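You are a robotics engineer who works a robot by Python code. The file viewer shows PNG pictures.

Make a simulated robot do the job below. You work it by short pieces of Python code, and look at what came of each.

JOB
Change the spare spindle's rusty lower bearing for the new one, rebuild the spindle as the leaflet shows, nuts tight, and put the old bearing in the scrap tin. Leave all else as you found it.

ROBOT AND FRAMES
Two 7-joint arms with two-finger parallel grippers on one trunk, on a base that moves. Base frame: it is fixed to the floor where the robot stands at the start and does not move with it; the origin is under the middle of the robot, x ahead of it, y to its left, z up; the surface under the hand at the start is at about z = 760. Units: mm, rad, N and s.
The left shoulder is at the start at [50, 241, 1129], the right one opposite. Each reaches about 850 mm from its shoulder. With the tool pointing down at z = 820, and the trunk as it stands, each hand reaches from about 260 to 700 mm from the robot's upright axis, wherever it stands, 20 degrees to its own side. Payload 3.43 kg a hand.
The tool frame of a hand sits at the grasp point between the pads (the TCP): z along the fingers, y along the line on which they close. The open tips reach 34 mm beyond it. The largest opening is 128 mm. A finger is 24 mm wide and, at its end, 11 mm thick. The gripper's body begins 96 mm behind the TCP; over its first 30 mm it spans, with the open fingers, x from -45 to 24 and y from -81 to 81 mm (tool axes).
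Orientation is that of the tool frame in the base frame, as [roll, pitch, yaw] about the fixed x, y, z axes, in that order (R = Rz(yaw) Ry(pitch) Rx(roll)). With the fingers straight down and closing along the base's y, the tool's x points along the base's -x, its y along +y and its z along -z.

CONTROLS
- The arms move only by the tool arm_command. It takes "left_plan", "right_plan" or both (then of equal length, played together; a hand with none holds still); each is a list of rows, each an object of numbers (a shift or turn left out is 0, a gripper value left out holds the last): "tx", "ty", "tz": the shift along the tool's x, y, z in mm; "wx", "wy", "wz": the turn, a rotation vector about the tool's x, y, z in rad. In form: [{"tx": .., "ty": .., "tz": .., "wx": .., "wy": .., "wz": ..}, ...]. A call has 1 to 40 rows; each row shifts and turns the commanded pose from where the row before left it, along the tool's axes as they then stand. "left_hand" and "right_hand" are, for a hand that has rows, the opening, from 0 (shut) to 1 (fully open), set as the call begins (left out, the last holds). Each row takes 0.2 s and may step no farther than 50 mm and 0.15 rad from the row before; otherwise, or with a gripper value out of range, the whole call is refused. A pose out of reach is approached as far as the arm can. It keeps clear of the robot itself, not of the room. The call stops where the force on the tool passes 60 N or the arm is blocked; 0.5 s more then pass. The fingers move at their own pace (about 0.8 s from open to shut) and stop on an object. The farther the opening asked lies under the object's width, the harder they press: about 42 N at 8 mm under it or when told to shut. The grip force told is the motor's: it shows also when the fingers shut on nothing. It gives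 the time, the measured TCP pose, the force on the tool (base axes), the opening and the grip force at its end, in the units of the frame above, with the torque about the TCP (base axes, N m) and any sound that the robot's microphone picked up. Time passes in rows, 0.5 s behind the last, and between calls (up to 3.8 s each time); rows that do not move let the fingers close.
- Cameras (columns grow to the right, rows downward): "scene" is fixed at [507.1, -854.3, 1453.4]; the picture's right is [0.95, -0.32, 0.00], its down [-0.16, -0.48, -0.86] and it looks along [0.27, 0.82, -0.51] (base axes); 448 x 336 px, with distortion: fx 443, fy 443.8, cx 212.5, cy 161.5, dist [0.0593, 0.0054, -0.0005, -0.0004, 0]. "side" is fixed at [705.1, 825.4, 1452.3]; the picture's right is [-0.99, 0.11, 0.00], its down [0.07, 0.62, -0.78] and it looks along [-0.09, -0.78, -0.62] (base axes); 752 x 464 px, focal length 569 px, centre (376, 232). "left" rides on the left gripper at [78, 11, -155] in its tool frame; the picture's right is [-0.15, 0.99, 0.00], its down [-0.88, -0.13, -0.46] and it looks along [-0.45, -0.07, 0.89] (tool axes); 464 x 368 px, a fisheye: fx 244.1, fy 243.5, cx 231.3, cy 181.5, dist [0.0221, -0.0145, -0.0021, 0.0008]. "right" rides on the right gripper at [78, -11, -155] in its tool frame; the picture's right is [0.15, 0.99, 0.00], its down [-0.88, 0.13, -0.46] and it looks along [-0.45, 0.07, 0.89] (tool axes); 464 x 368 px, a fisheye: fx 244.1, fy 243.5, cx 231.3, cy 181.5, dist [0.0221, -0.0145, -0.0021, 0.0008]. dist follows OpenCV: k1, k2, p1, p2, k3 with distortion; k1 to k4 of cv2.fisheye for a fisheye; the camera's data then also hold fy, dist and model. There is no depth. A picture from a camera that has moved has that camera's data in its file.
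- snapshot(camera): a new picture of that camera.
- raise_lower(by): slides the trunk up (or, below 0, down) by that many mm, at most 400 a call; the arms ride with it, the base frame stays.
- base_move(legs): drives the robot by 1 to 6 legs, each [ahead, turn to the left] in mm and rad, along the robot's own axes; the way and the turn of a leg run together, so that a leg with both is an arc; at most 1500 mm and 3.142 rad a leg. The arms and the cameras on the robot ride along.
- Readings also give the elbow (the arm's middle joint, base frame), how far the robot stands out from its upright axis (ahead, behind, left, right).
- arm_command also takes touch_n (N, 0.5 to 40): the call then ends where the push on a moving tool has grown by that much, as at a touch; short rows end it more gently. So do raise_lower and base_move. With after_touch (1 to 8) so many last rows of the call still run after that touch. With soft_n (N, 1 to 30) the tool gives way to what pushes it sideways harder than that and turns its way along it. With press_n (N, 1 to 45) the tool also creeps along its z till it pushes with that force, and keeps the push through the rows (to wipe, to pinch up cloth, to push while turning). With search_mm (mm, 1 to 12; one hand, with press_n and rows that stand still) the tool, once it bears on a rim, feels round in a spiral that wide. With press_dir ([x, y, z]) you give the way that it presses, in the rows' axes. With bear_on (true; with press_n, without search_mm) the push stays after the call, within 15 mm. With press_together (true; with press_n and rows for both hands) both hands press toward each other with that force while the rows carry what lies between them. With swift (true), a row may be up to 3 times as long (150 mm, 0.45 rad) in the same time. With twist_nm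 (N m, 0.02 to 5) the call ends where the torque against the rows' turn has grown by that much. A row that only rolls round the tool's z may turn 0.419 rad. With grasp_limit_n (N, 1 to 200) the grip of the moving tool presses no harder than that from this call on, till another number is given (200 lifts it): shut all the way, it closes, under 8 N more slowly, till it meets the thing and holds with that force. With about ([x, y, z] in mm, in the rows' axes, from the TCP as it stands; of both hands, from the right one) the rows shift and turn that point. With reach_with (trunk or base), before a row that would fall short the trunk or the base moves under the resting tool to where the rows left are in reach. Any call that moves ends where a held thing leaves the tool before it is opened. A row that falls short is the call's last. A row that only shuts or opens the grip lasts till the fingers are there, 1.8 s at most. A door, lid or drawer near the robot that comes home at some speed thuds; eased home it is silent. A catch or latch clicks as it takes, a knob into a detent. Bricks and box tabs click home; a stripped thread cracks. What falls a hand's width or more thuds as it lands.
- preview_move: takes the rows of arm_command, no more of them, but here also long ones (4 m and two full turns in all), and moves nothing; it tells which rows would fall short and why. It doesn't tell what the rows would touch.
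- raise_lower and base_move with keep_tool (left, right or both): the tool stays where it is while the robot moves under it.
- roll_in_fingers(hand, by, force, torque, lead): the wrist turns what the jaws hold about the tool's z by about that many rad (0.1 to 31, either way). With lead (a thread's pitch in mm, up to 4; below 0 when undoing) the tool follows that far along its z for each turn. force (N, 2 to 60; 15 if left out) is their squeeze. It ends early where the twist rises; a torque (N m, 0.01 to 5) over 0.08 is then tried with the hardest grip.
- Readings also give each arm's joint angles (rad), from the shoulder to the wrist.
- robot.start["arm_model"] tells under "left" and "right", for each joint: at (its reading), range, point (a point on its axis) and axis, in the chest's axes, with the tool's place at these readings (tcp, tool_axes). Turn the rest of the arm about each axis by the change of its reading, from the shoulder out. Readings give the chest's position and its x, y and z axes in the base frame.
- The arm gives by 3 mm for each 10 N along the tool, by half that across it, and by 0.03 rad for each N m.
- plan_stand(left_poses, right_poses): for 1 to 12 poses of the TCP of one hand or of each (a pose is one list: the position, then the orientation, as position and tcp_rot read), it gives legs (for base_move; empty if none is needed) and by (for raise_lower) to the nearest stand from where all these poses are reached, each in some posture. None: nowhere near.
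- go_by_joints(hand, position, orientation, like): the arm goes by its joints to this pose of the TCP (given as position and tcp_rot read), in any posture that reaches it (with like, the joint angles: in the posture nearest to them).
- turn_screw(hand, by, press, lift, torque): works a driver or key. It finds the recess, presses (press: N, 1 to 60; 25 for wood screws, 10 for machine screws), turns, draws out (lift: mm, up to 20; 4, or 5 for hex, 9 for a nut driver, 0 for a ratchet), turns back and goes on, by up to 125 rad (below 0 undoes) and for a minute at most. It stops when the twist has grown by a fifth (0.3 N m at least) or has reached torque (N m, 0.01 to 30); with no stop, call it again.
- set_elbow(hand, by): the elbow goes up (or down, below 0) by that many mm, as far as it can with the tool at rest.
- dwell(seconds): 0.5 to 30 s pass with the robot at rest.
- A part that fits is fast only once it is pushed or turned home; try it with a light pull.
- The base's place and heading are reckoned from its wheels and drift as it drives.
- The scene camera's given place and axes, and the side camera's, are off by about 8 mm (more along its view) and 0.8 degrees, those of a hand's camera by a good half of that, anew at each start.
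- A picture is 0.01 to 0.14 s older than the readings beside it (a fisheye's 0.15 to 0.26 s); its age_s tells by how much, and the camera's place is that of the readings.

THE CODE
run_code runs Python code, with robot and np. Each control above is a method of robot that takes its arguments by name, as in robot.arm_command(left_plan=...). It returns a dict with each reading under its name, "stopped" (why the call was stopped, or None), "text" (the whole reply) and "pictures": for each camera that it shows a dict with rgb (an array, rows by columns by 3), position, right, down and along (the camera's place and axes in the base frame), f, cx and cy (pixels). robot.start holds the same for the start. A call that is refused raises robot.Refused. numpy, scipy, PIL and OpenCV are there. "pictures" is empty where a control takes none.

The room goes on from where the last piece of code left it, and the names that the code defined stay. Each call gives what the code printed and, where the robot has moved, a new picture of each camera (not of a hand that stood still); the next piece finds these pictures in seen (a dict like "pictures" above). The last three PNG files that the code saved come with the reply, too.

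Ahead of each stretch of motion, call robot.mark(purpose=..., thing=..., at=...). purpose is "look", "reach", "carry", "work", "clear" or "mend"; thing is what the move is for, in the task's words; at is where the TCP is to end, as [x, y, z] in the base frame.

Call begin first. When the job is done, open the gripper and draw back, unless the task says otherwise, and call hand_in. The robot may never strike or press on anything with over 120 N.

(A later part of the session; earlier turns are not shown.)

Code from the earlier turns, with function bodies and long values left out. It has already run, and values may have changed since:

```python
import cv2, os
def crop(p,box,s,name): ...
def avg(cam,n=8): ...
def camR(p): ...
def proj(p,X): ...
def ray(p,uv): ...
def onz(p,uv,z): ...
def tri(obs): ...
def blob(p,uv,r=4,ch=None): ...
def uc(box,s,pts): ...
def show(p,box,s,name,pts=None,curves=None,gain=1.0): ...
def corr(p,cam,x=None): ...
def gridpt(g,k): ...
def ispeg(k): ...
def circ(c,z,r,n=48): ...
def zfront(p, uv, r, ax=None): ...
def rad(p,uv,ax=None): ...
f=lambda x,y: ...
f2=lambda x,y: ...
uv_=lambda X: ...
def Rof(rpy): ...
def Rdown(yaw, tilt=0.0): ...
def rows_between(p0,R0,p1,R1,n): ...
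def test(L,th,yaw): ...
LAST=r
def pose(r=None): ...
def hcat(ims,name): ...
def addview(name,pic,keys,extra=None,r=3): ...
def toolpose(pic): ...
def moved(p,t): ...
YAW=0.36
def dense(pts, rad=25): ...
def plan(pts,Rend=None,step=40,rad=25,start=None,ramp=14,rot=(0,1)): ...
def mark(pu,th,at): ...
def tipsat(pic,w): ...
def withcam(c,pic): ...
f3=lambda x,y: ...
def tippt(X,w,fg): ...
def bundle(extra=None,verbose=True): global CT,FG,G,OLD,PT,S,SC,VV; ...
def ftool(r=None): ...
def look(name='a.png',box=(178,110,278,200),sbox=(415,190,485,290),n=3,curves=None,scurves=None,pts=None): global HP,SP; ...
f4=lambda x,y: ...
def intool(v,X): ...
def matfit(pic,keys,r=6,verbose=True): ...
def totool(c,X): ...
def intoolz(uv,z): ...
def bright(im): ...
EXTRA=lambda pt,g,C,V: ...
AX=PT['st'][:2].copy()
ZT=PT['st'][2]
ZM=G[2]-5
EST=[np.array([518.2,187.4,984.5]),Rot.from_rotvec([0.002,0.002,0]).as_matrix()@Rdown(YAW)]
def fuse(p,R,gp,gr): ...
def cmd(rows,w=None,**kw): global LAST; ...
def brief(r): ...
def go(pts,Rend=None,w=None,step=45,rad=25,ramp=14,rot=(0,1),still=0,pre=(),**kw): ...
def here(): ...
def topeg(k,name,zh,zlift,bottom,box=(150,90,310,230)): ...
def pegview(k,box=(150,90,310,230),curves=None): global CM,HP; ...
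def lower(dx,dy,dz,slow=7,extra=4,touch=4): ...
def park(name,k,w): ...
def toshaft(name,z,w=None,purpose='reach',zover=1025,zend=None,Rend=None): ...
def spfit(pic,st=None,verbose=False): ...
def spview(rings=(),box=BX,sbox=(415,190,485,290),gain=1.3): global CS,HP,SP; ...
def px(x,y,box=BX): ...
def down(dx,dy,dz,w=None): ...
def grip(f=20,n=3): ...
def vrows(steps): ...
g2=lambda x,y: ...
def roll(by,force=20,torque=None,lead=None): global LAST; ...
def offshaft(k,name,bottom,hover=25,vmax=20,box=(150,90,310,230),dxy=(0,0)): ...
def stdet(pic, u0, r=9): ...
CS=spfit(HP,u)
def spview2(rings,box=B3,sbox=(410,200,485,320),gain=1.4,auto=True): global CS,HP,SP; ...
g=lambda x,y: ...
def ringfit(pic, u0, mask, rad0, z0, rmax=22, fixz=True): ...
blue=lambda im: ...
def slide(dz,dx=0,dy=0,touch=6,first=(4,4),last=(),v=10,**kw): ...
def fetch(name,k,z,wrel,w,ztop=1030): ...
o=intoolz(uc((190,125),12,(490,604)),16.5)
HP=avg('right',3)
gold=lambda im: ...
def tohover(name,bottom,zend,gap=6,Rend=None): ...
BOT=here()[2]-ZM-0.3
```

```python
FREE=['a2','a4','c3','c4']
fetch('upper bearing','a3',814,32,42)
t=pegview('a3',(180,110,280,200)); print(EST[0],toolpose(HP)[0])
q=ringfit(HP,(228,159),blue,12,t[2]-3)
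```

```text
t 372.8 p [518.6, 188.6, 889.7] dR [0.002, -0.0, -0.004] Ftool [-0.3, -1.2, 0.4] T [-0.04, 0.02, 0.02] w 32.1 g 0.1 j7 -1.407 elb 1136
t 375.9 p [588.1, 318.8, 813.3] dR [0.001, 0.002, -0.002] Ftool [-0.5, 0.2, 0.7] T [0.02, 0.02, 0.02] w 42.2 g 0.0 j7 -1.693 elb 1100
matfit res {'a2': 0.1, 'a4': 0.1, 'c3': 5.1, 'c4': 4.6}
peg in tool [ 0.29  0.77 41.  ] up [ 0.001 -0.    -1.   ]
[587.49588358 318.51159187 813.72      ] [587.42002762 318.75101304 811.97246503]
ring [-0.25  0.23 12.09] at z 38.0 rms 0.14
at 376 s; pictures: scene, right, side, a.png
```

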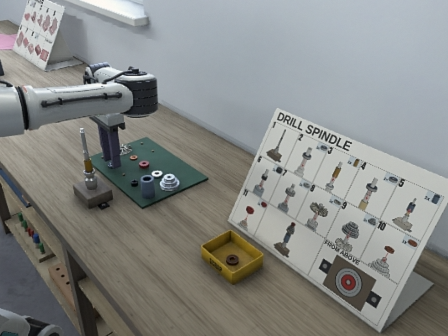

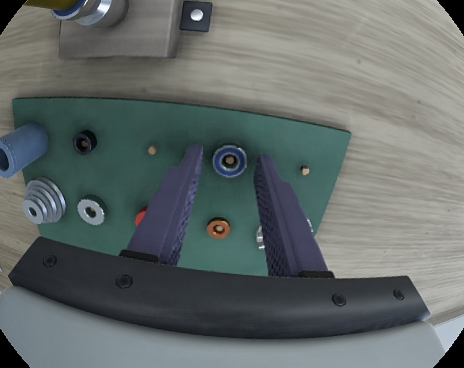

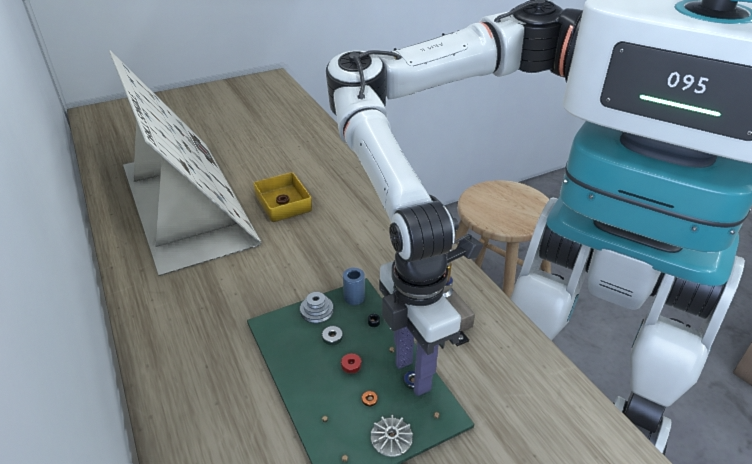

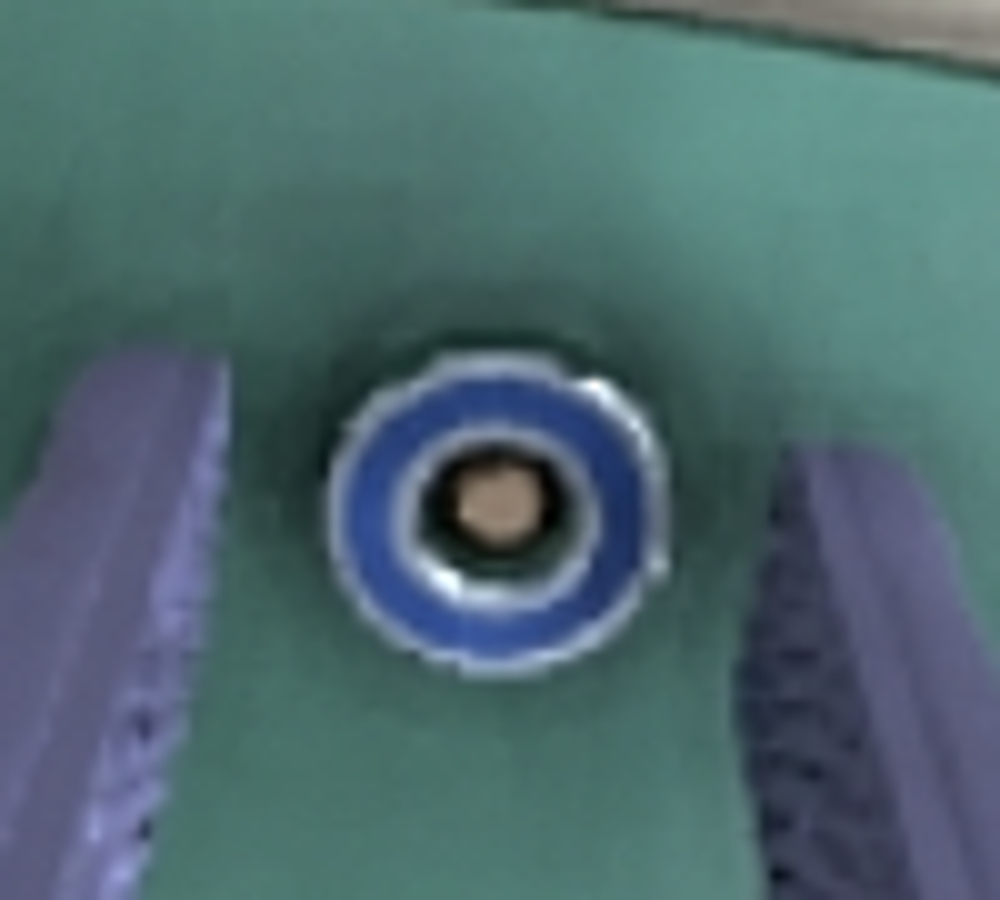

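```python
down(-0.1,0.1,10.3,w=37); grip(25,3)
t=pegview('a3',(180,120,280,210)); BOT=0.5*(t[2]+5)+0.5*(here()[2]-ZM); print('bottom',BOT); q=ringfit(HP,(228,165),blue,12,BOT-8); os.rename('a.png','b.png')
if 25<LAST['right_width']<28.5:
    tohover('upper bearing',BOT,875+BOT)
    st=spview2([],box=(189,125,269,205),auto=False); print(EST[0],toolpose(HP)[0]); q=ringfit(HP,(228,165),blue,12,BOT-8)
```

```text
t 376.9 p [587.6, 318.3, 802.9] dR [0.001, 0.002, -0.002] Ftool [-0.1, 0.1, -0.4] T [-0.03, 0.01, 0.03] w 37.0 g 0.0 j7 -1.693 elb 1094
t 378.3 p [587.5, 318.4, 802.8] dR [0.001, 0.002, -0.002] Ftool [-0.4, 0.2, 0.4] T [0.0, 0.02, 0.01] w 27.0 g 23.8 j7 -1.693 elb 1094
matfit res {'a2': 0.0, 'a4': 0.0, 'c3': 6.5, 'c4': 2.3}
peg in tool [ 0.17  0.88 31.15] up [ 0.002  0.001 -1.   ]
bottom 37.175651560992264
ring [-1.16  0.16 11.87] at z 29.2 rms 0.32
t 380.9 p [519.5, 188.4, 1005.1] dR [-0.0, 0.003, -0.004] Ftool [-0.1, -0.0, -0.2] T [-0.04, 0.01, 0.01] w 27.0 g 23.6 j7 -1.41 elb 1178
spfit n 3 res [0.3, 0.3, 0.3] shaft top in tool [ 0.07  0.93 44.89] up [-0.001  0.004 -1.   ]
[ 518.80729059  188.4418254  1005.3007154 ] [ 518.94283713  187.04234349 1005.35612831]
ring [-1.04  0.14 11.79] at z 29.2 rms 0.33
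at 381 s; pictures: scene, right, side, b.png, a.png
```

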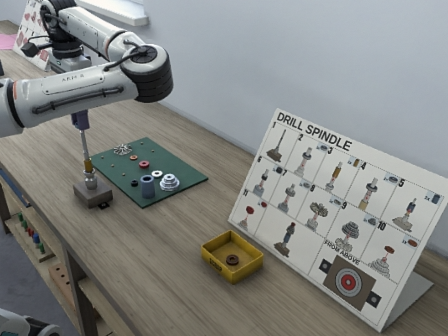

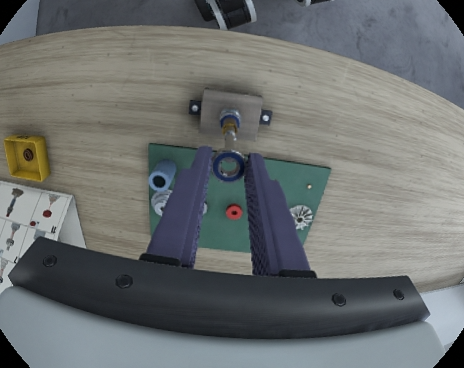

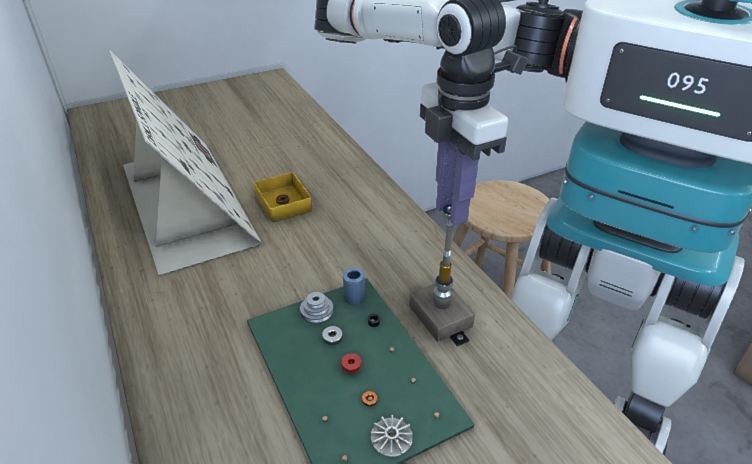

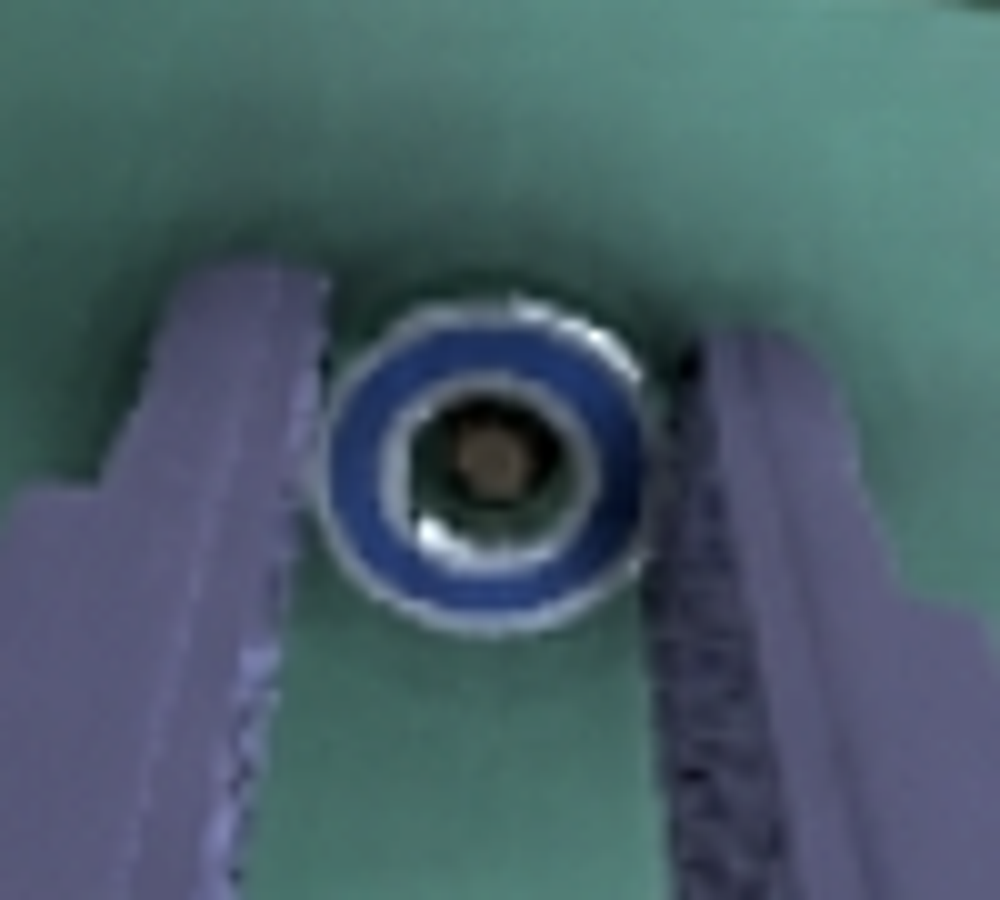

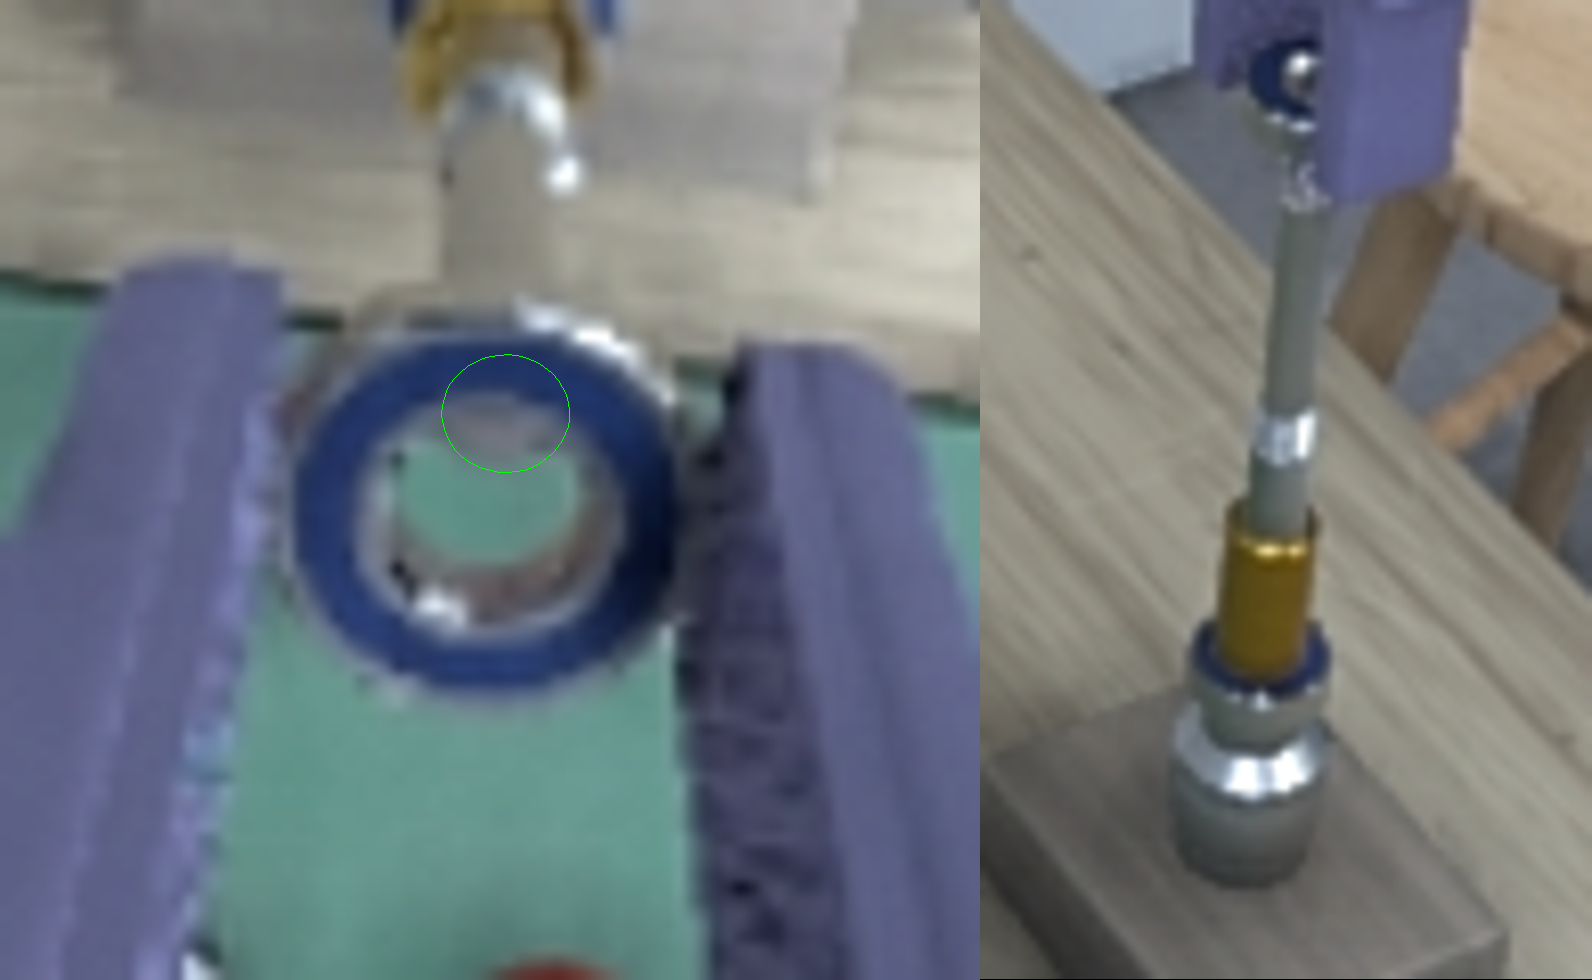

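```python
def slide2(zend,dx,dy,zslow=None,touch=8,**kw):
    z=here()[2]; steps=[2,3,4]; z-=9
    def run(a): 
        n=max(1,int(np.ceil(a/10))); return [a/n]*n
    if zslow is not None:
        a=z-(zslow+4); steps+=run(a)+[3,2,2,3]; z-=a+10
    a=z-zend-9
    if a>0: steps+=run(a)+[4,3,2]
    else: steps+=[(z-zend)/3]*3
    rows=vrows([-s for s in steps]); rows[0]['tx']+=float(dx); rows[0]['ty']+=float(dy)
    return cmd(rows,touch_n=touch,**kw)
r=slide2(875+BOT-3.5,0.9,0.25,904.5+BOT)
st=spview2([(883,14)],box=(184,135,274,255),auto=False); print(EST[0],toolpose(HP)[0],'expected',875+BOT)
```

```text
t 386.5 p [518.8, 188.6, 911.9] dR [0.005, -0.003, -0.003] Ftool [-0.7, 0.1, -0.3] T [0.04, -0.04, -0.03] w 27.0 g 23.3 j7 -1.405 elb 1144
    stopped in row 18 (right hand): the force on the tool changed by as much as was asked; the commanded pose now lies on the row's line, as far along as the tool got
spfit n 4 res [0.3, 0.2, 0.1, 0.1] shaft top in tool [ -0.46   0.45 -51.94] up [-0.003  0.002 -1.   ]
[518.8 188.6 911.9] [518.02324816 188.14477151 911.53927206] expected 912.1756515609923
at 386 s; pictures: scene, right, side, a.png
```

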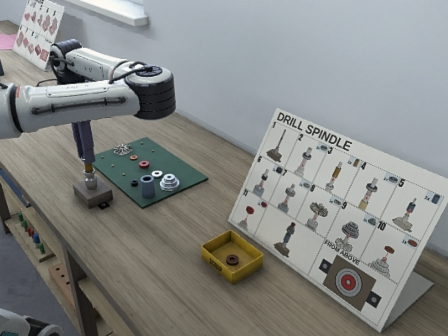

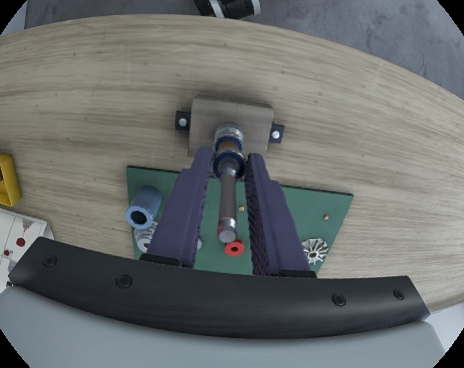

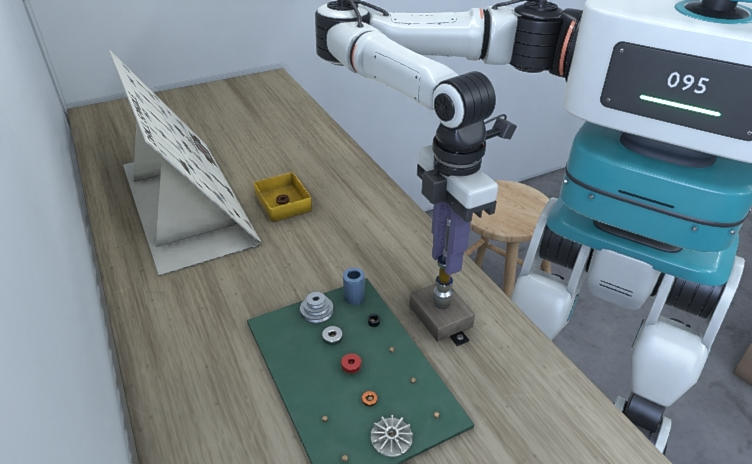

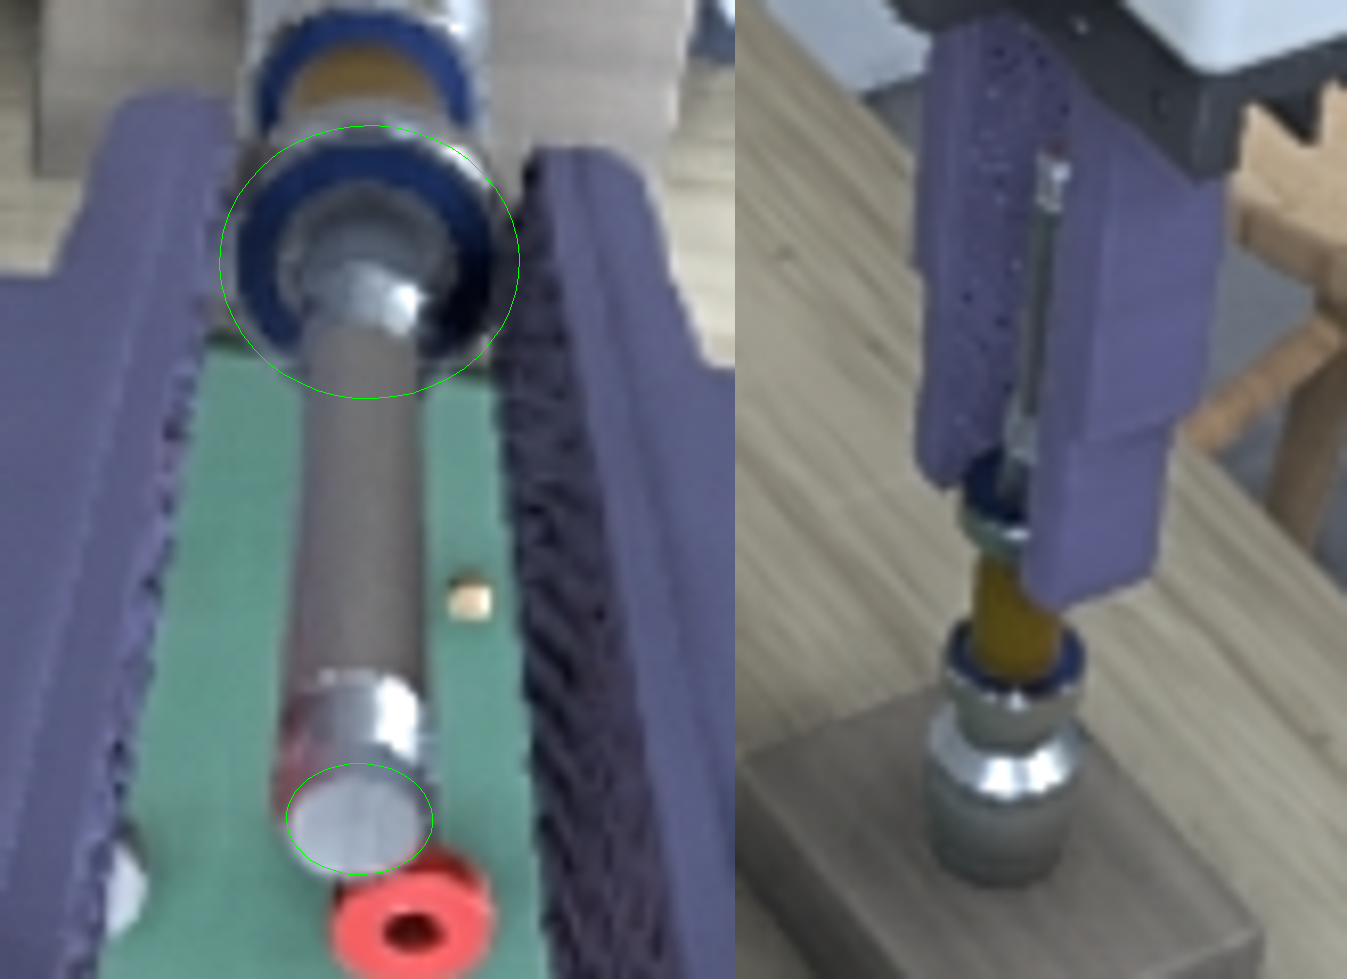

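```python
FREE=['a2','a3','a4','c3','c4']
fetch('blue housing','a0',831,42,52)
t=pegview('a0',(180,120,280,215)); print(EST[0],toolpose(HP)[0])
zt=t[2]+5-53.5
show(HP,(180,120,280,215),10,'a.png',None,[proj(CT,circ((0,0),zt,18)),proj(CT,circ((0,0),zt,11.3)),proj(CT,circ((0,0),zt+53.5,18))],gain=1.5); print(zt)
```

```text
t 387.0 p [516.5, 188.3, 911.3] dR [0.003, -0.004, -0.003] Ftool [-0.3, 0.1, -0.5] T [-0.03, 0.01, -0.01] w 41.9 g 0.1 j7 -1.4 elb 1144
t 389.8 p [654.6, 136.0, 830.0] dR [-0.002, -0.001, -0.002] Ftool [-0.4, 0.9, -0.2] T [-0.01, -0.04, -0.01] w 51.9 g 0.0 j7 -1.934 elb 1120
matfit res {'a2': 0.1, 'a3': 0.1, 'a4': 0.1, 'c3': 0.1, 'c4': 0.1}
peg in tool [-0.09 -1.13 61.96] up [-0.001 -0.001 -1.   ]
[655.38840605 135.90085333 830.6       ] [655.21453633 135.31031143 829.51066604]
13.461747093559751
at 390 s; pictures: scene, right, side, a.png
```

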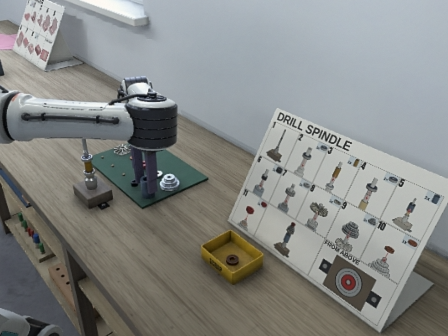

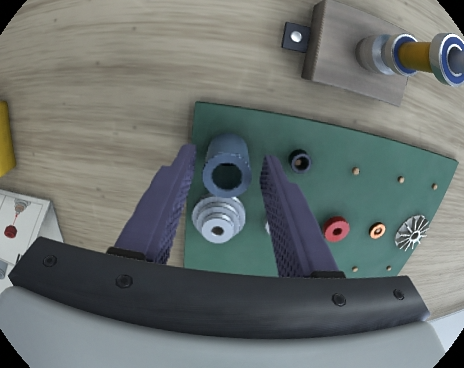

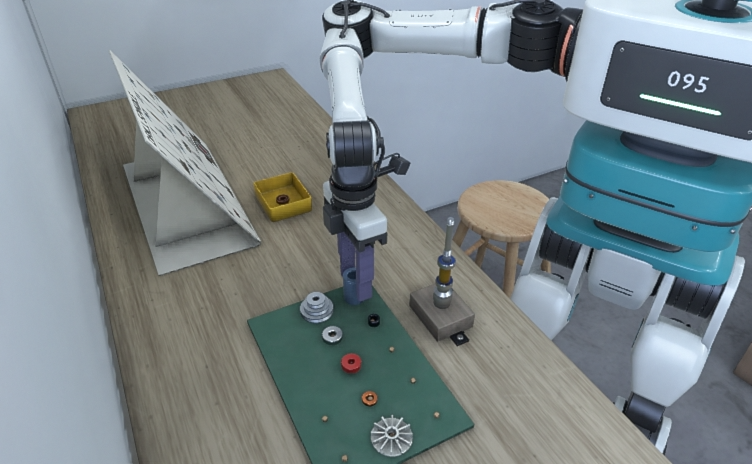

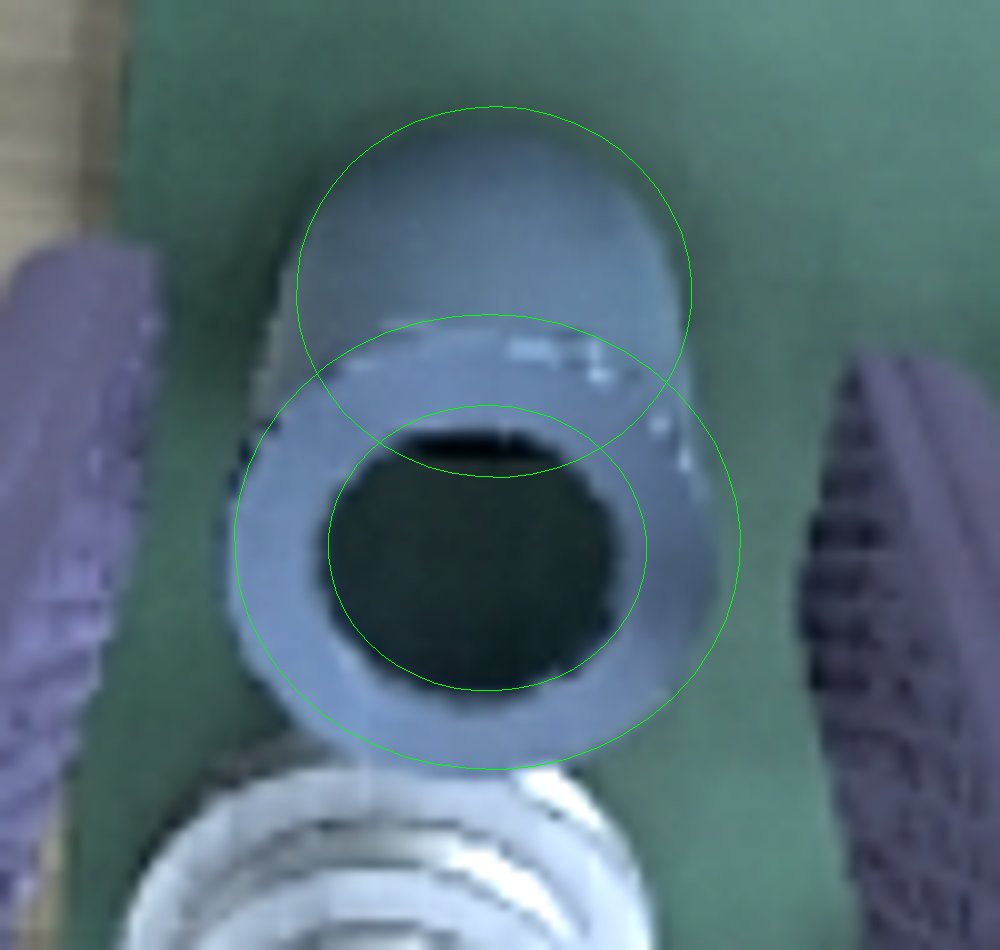

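```python
cmd([dict(tx=-0.9,ty=-0.8),dict(tz=0),dict(tz=0),dict(tz=0)],w=0,grasp_limit_n=25)
t=pegview('a0',(180,120,280,215)); BOT=0.5*(t[2]+5)+0.5*(here()[2]-ZM); print('bottom',BOT)
dark=lambda im:(im.max(2)<52)
q=ringfit(HP,(228,177),dark,11,BOT-53.5,rmax=18); OFF=q[:2]; HG=HP
show(HP,(180,120,280,215),10,'b.png',None,[proj(CT,circ(OFF,BOT-53.5,18)),proj(CT,circ(OFF,BOT-53.5,q[2])),proj(CT,circ(OFF,BOT,18))],gain=1.5)
if 34<LAST['right_width']<37.5:
    p=here(); mark('carry','blue housing',[*AX,833+BOT]); zo=ZT+BOT+32; tg=np.r_[AX,0]-Rdown(YAW)@np.r_[OFF,0]
    go([[p[0],p[1],zo],[*tg[:2],zo],[*tg[:2],883+BOT+7]],rad=[70,14],step=36,ramp=9)
    st=spview2([(883,14)],box=(184,115,274,205),auto=True); print(EST[0],toolpose(HP)[0],totool(CS,[*AX,883]))
```

```text
t 390.7 p [656.5, 136.5, 830.6] dR [-0.002, -0.001, -0.002] Ftool [-0.4, 0.0, -0.6] T [0.01, 0.03, -0.03] w 35.7 g 25.3 j7 -1.939 elb 1120
matfit res {'a2': 0.1, 'a3': 0.1, 'a4': 0.1, 'c3': 0.1, 'c4': 0.1}
peg in tool [ 0.14  0.74 59.02] up [ 0.001 -0.003 -1.   ]
bottom 64.88424285099165
ring [-1.99  0.43 10.87] at z 11.4 rms 0.22
t 394.3 p [517.5, 186.7, 954.8] dR [-0.002, -0.001, -0.002] Ftool [0.4, -0.5, 1.1] T [0.04, 0.0, 0.04] w 35.7 g 25.7 j7 -1.405 elb 1160
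spfit n 3 res [0.1, 0.2, 0.2] shaft top in tool [-1.82  1.49 -6.45] up [-0. -0. -1.]
end face px radius 5.5
st px off [-1.1 -0.2]
spfit n 4 res [0.3, 0.3, 0.2, 0.0] shaft top in tool [-1.84  0.81 -6.38] up [-0.001 -0.002 -1.   ]
[516.97951145 187.09901392 954.85054571] [517.69920987 186.05962265 954.68147175] [-1.79751717  1.00209342 72.87416462]
at 394 s; pictures: scene, right, side, b.png, a.png
```

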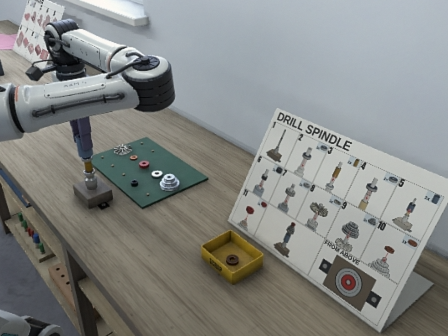

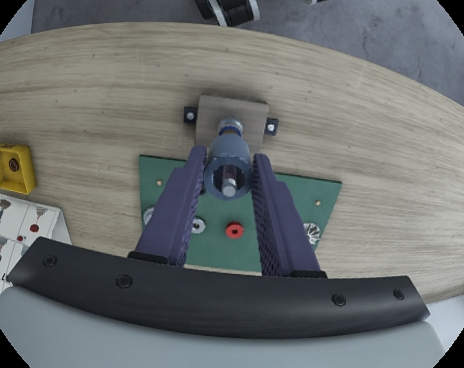

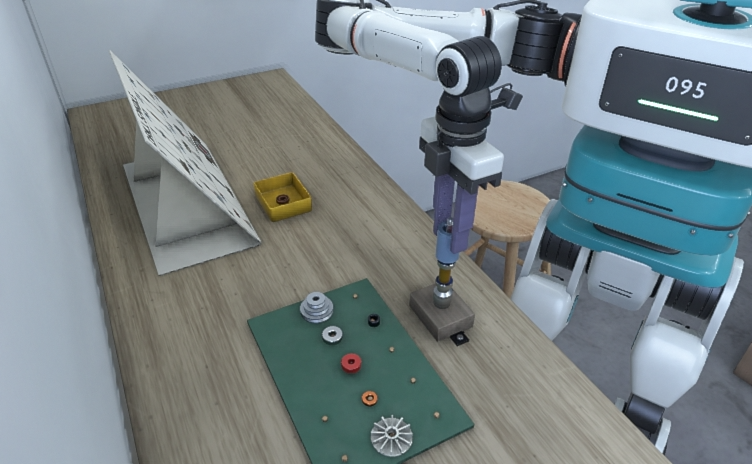

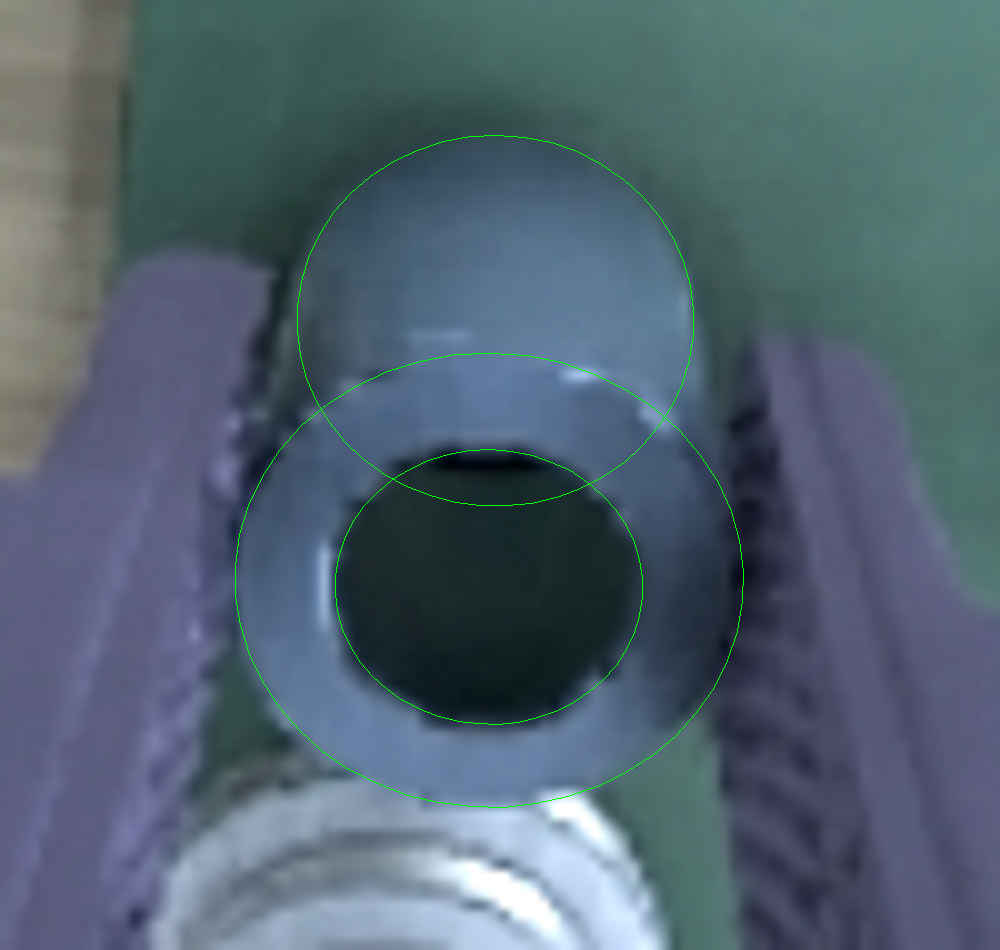

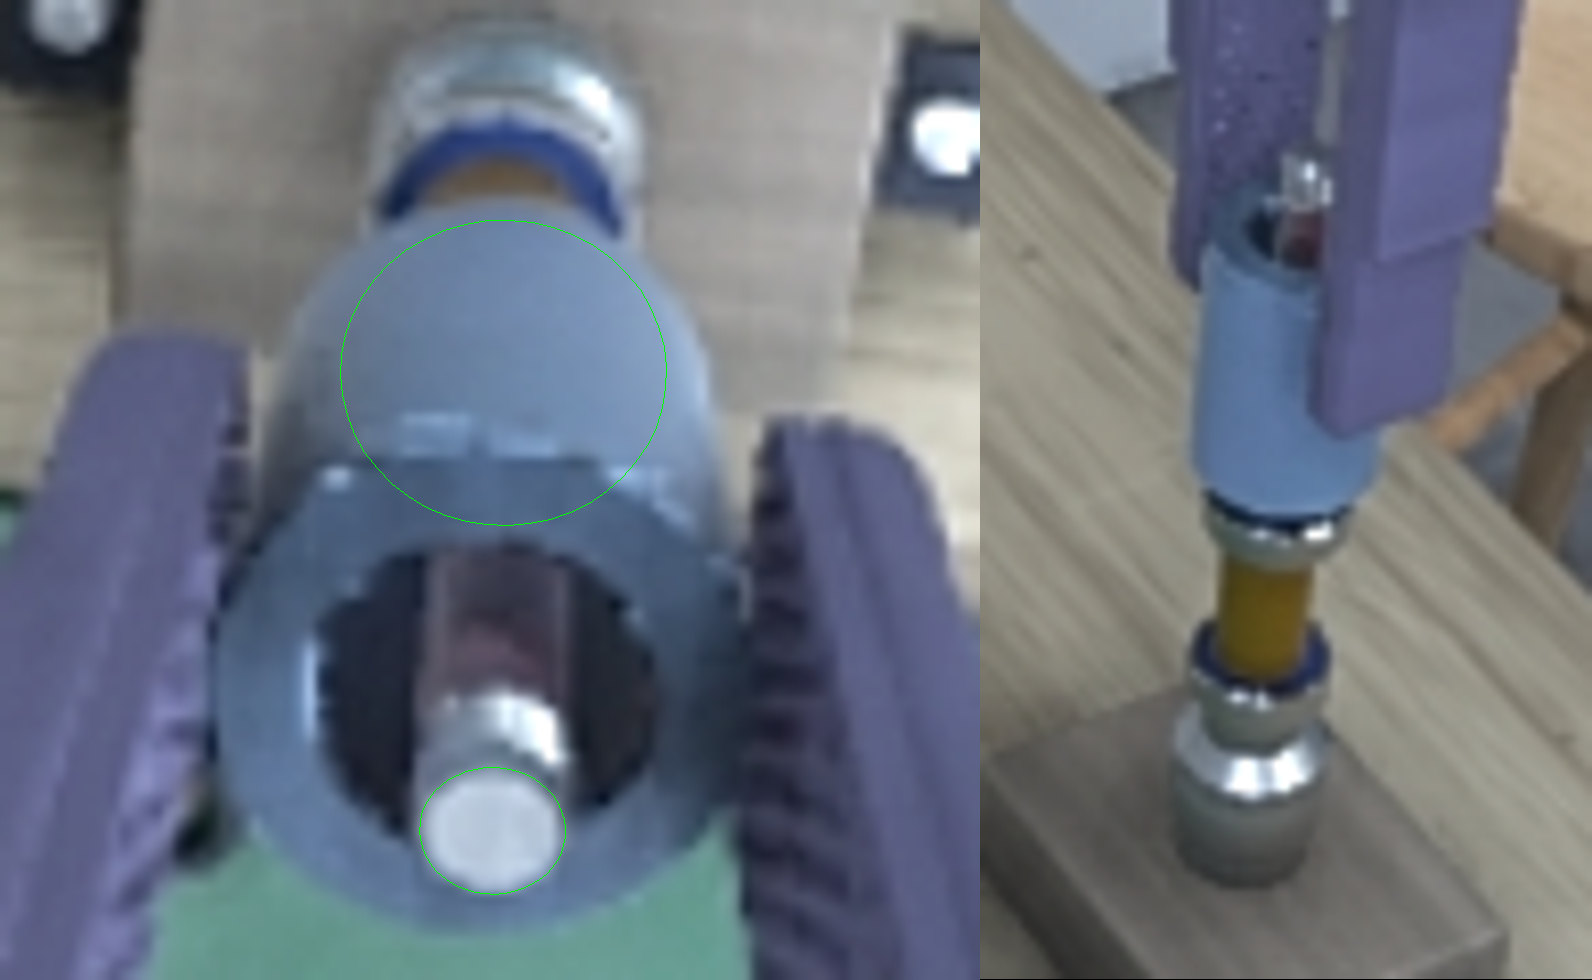

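```python
z=here()[2]; steps=[2,2,2,3,5]; a=z-14-(841+BOT+3); steps+=[a/3]*3+[2.5,2.5,3,3,2,2]
rows=vrows([-s for s in steps]); rows[0]['ty']+=0.6
r=cmd(rows,touch_n=8)
st=spview2([(886.5,17.7)],box=(184,135,274,265),auto=False); print(EST[0],toolpose(HP)[0],'expected',833+BOT)
```

```text
t 398.4 p [516.6, 188.4, 897.8] dR [-0.002, -0.001, -0.002] Ftool [-1.1, -0.2, -0.3] T [-0.01, -0.05, 0.01] w 35.7 g 25.4 j7 -1.401 elb 1140
    stopped in row 14 (right hand): the force on the tool changed by as much as was asked; the commanded pose now lies on the row's line, as far along as the tool got
spfit n 4 res [0.2, 0.2, 0.1, 0.1] shaft top in tool [-2.130e+00 -4.000e-02 -6.509e+01] up [ 0.    -0.003 -1.   ]
[516.6 188.4 897.8] [516.35995381 187.89690326 898.53813678] expected 897.8842428509917
at 398 s; pictures: scene, right, side, a.png
```

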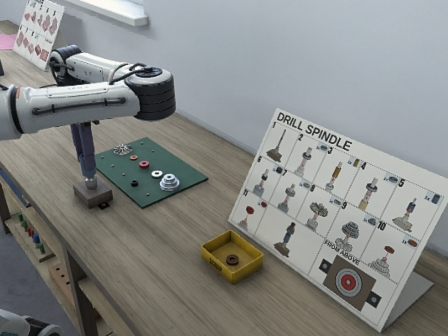

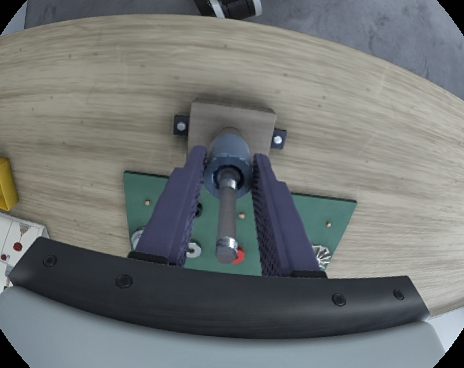

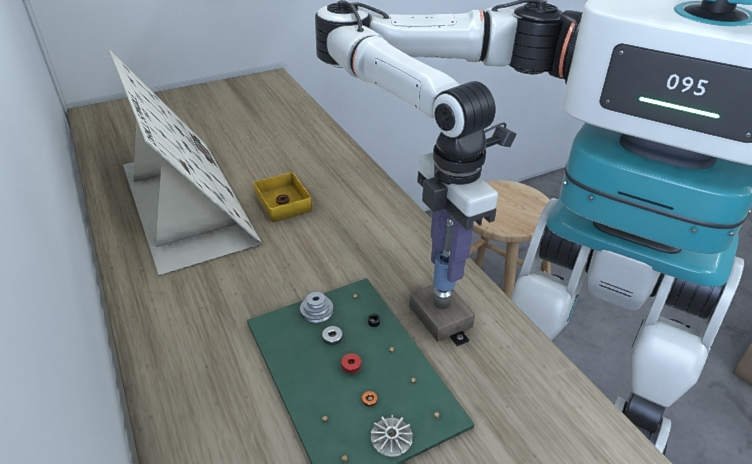

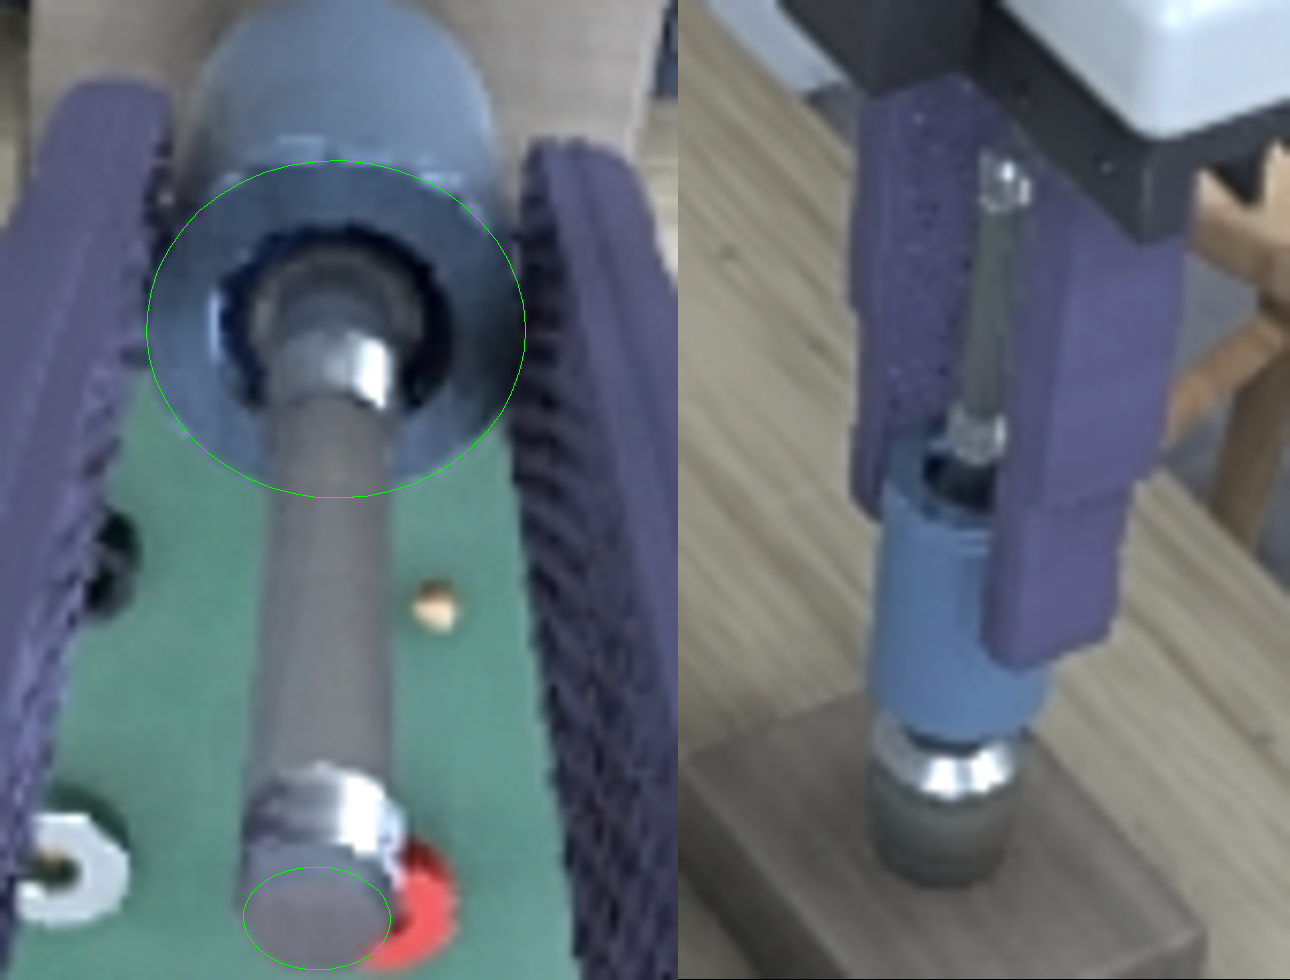

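```python
FREE=['a0','a2','a3','a4','c3','c4']
fetch('black collar','a1',815,48,36)
t=pegview('a1',(190,125,270,200)); print(EST[0],toolpose(HP)[0])
zt=t[2]+5-12
show(HP,(190,125,270,200),12,'a.png',None,[proj(CT,circ((0,0),zt,10)),proj(CT,circ((0,0),zt,6.3)),proj(CT,circ((0,0),zt+12,10))],gain=2.2); print(zt)
```

```text
t 399.1 p [514.3, 187.2, 898.2] dR [-0.001, -0.001, 0.002] Ftool [0.3, -0.1, 0.6] T [0.0, 0.0, 0.01] w 47.6 g 0.1 j7 -1.396 elb 1140
t 401.9 p [633.7, 196.2, 815.8] dR [-0.003, -0.002, 0.002] Ftool [0.4, 0.0, -0.4] T [0.02, 0.02, -0.02] w 36.0 g 0.1 j7 -1.815 elb 1108
matfit res {'a0': 0.1, 'a2': 0.2, 'a3': 0.2, 'a4': 0.0, 'c3': 2.1, 'c4': 0.0}
peg in tool [ 1.03 -0.08 49.79] up [ 0.001 -0.005 -1.   ]
[633.26423189 196.47776618 815.32      ] [634.07955126 196.89925366 816.27518459]
42.78801183827835
at 402 s; pictures: scene, right, side, a.png
```

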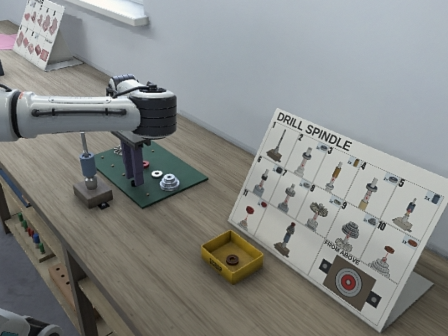

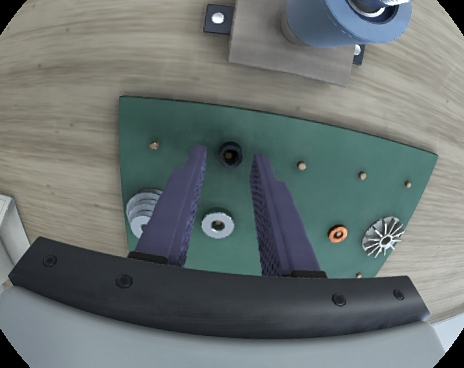

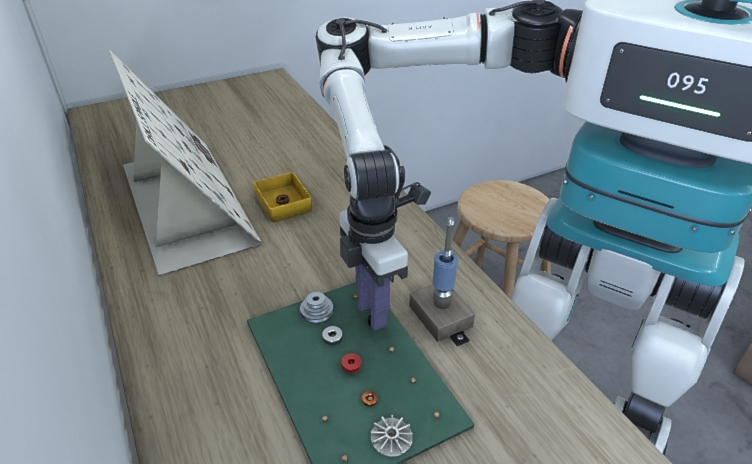

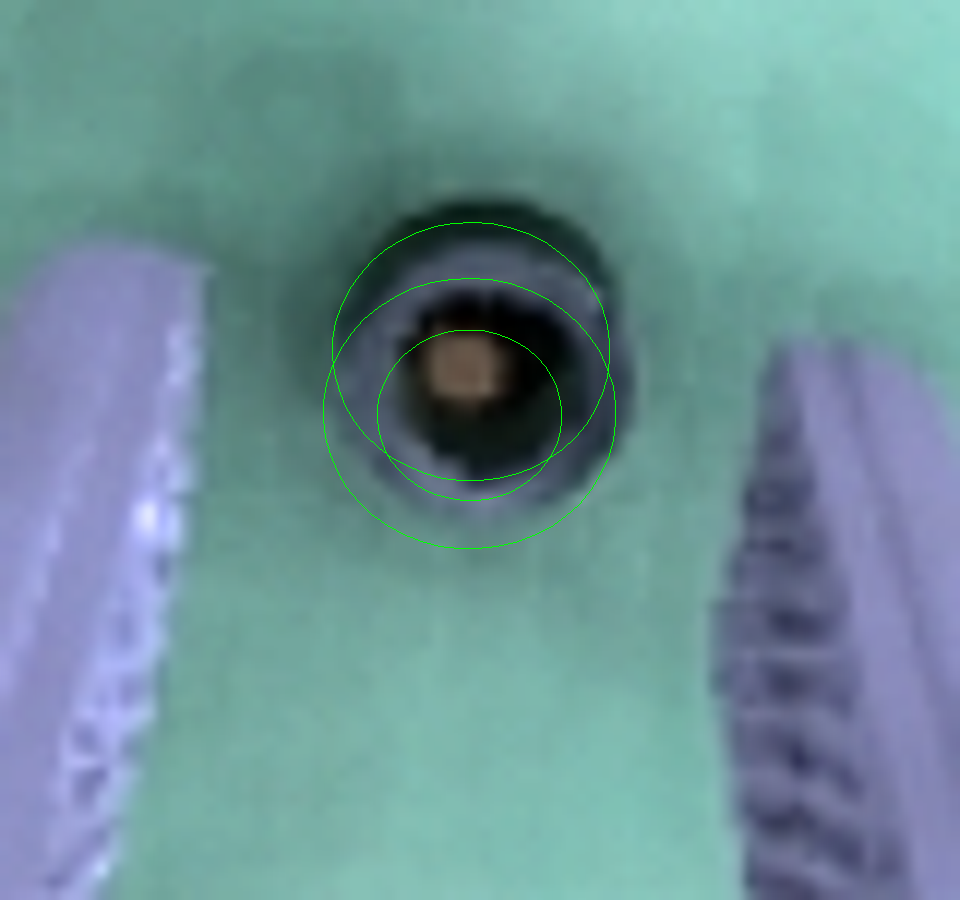

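```python
down(1.5,0.9,9.3,w=29); grip(20,3)
t=pegview('a1',(190,125,270,200)); BOT=0.5*(t[2]+5)+0.5*(here()[2]-ZM); print('bottom',BOT)
show(HP,(190,125,270,200),12,'b.png',None,[proj(CT,circ((0,0),BOT-12,10)),proj(CT,circ((0,0),BOT-12,6.3)),proj(CT,circ((0,0),BOT,10))],gain=2.5)
def tohover(name,bottom,zend,gap=6,Rend=None,off=(0,0)):
    p=here(); mark('carry',name,[*AX,zend]); zo=ZT+bottom+32; tg=(np.r_[AX,0]-Rdown(YAW)@np.r_[off,0])[:2]
    return go([[p[0],p[1],zo],[*tg,zo],[*tg,ZT+bottom+gap]],Rend=Rend,rad=[80,14],still=1)
if 18<LAST['right_width']<21:
    tohover('black collar',BOT,883+BOT)
    st=spview2([],box=(194,125,264,195),auto=False,gain=1.6); print(EST[0],toolpose(HP)[0])
```

```text
t 402.5 p [631.0, 197.6, 805.6] dR [-0.003, 0.0, -0.001] Ftool [-0.1, -0.0, 0.5] T [0.01, 0.0, 0.01] w 30.0 g 0.1 j7 -1.81 elb 1106
t 404.3 p [631.0, 197.6, 805.6] dR [-0.002, -0.002, -0.0] Ftool [-0.9, -0.1, 0.8] T [-0.04, -0.04, 0.0] w 19.0 g 20.8 j7 -1.81 elb 1106
matfit res {'a0': 0.1, 'a2': 0.2, 'a3': 0.1, 'a4': 0.1, 'c3': 15.7, 'c4': 8.0}
peg in tool [-1.1  -0.53 34.42] up [ 0.    -0.005 -1.   ]
bottom 40.161093318730394
t 406.7 p [518.8, 188.0, 1008.6] dR [-0.003, 0.001, -0.002] Ftool [-0.8, 0.0, -0.3] T [-0.0, 0.0, 0.06] w 19.0 g 20.5 j7 -1.412 elb 1179
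spfit n 5 res [0.1, 0.2, 0.5, 0.2, 0.1] shaft top in tool [ 0.97  1.65 49.97] up [-0.001 -0.002 -1.   ]
[ 518.52729059  188.2818254  1008.49198045] [ 520.56144156  186.8001562  1008.89864242]
at 407 s; pictures: scene, right, side, b.png, a.png
```

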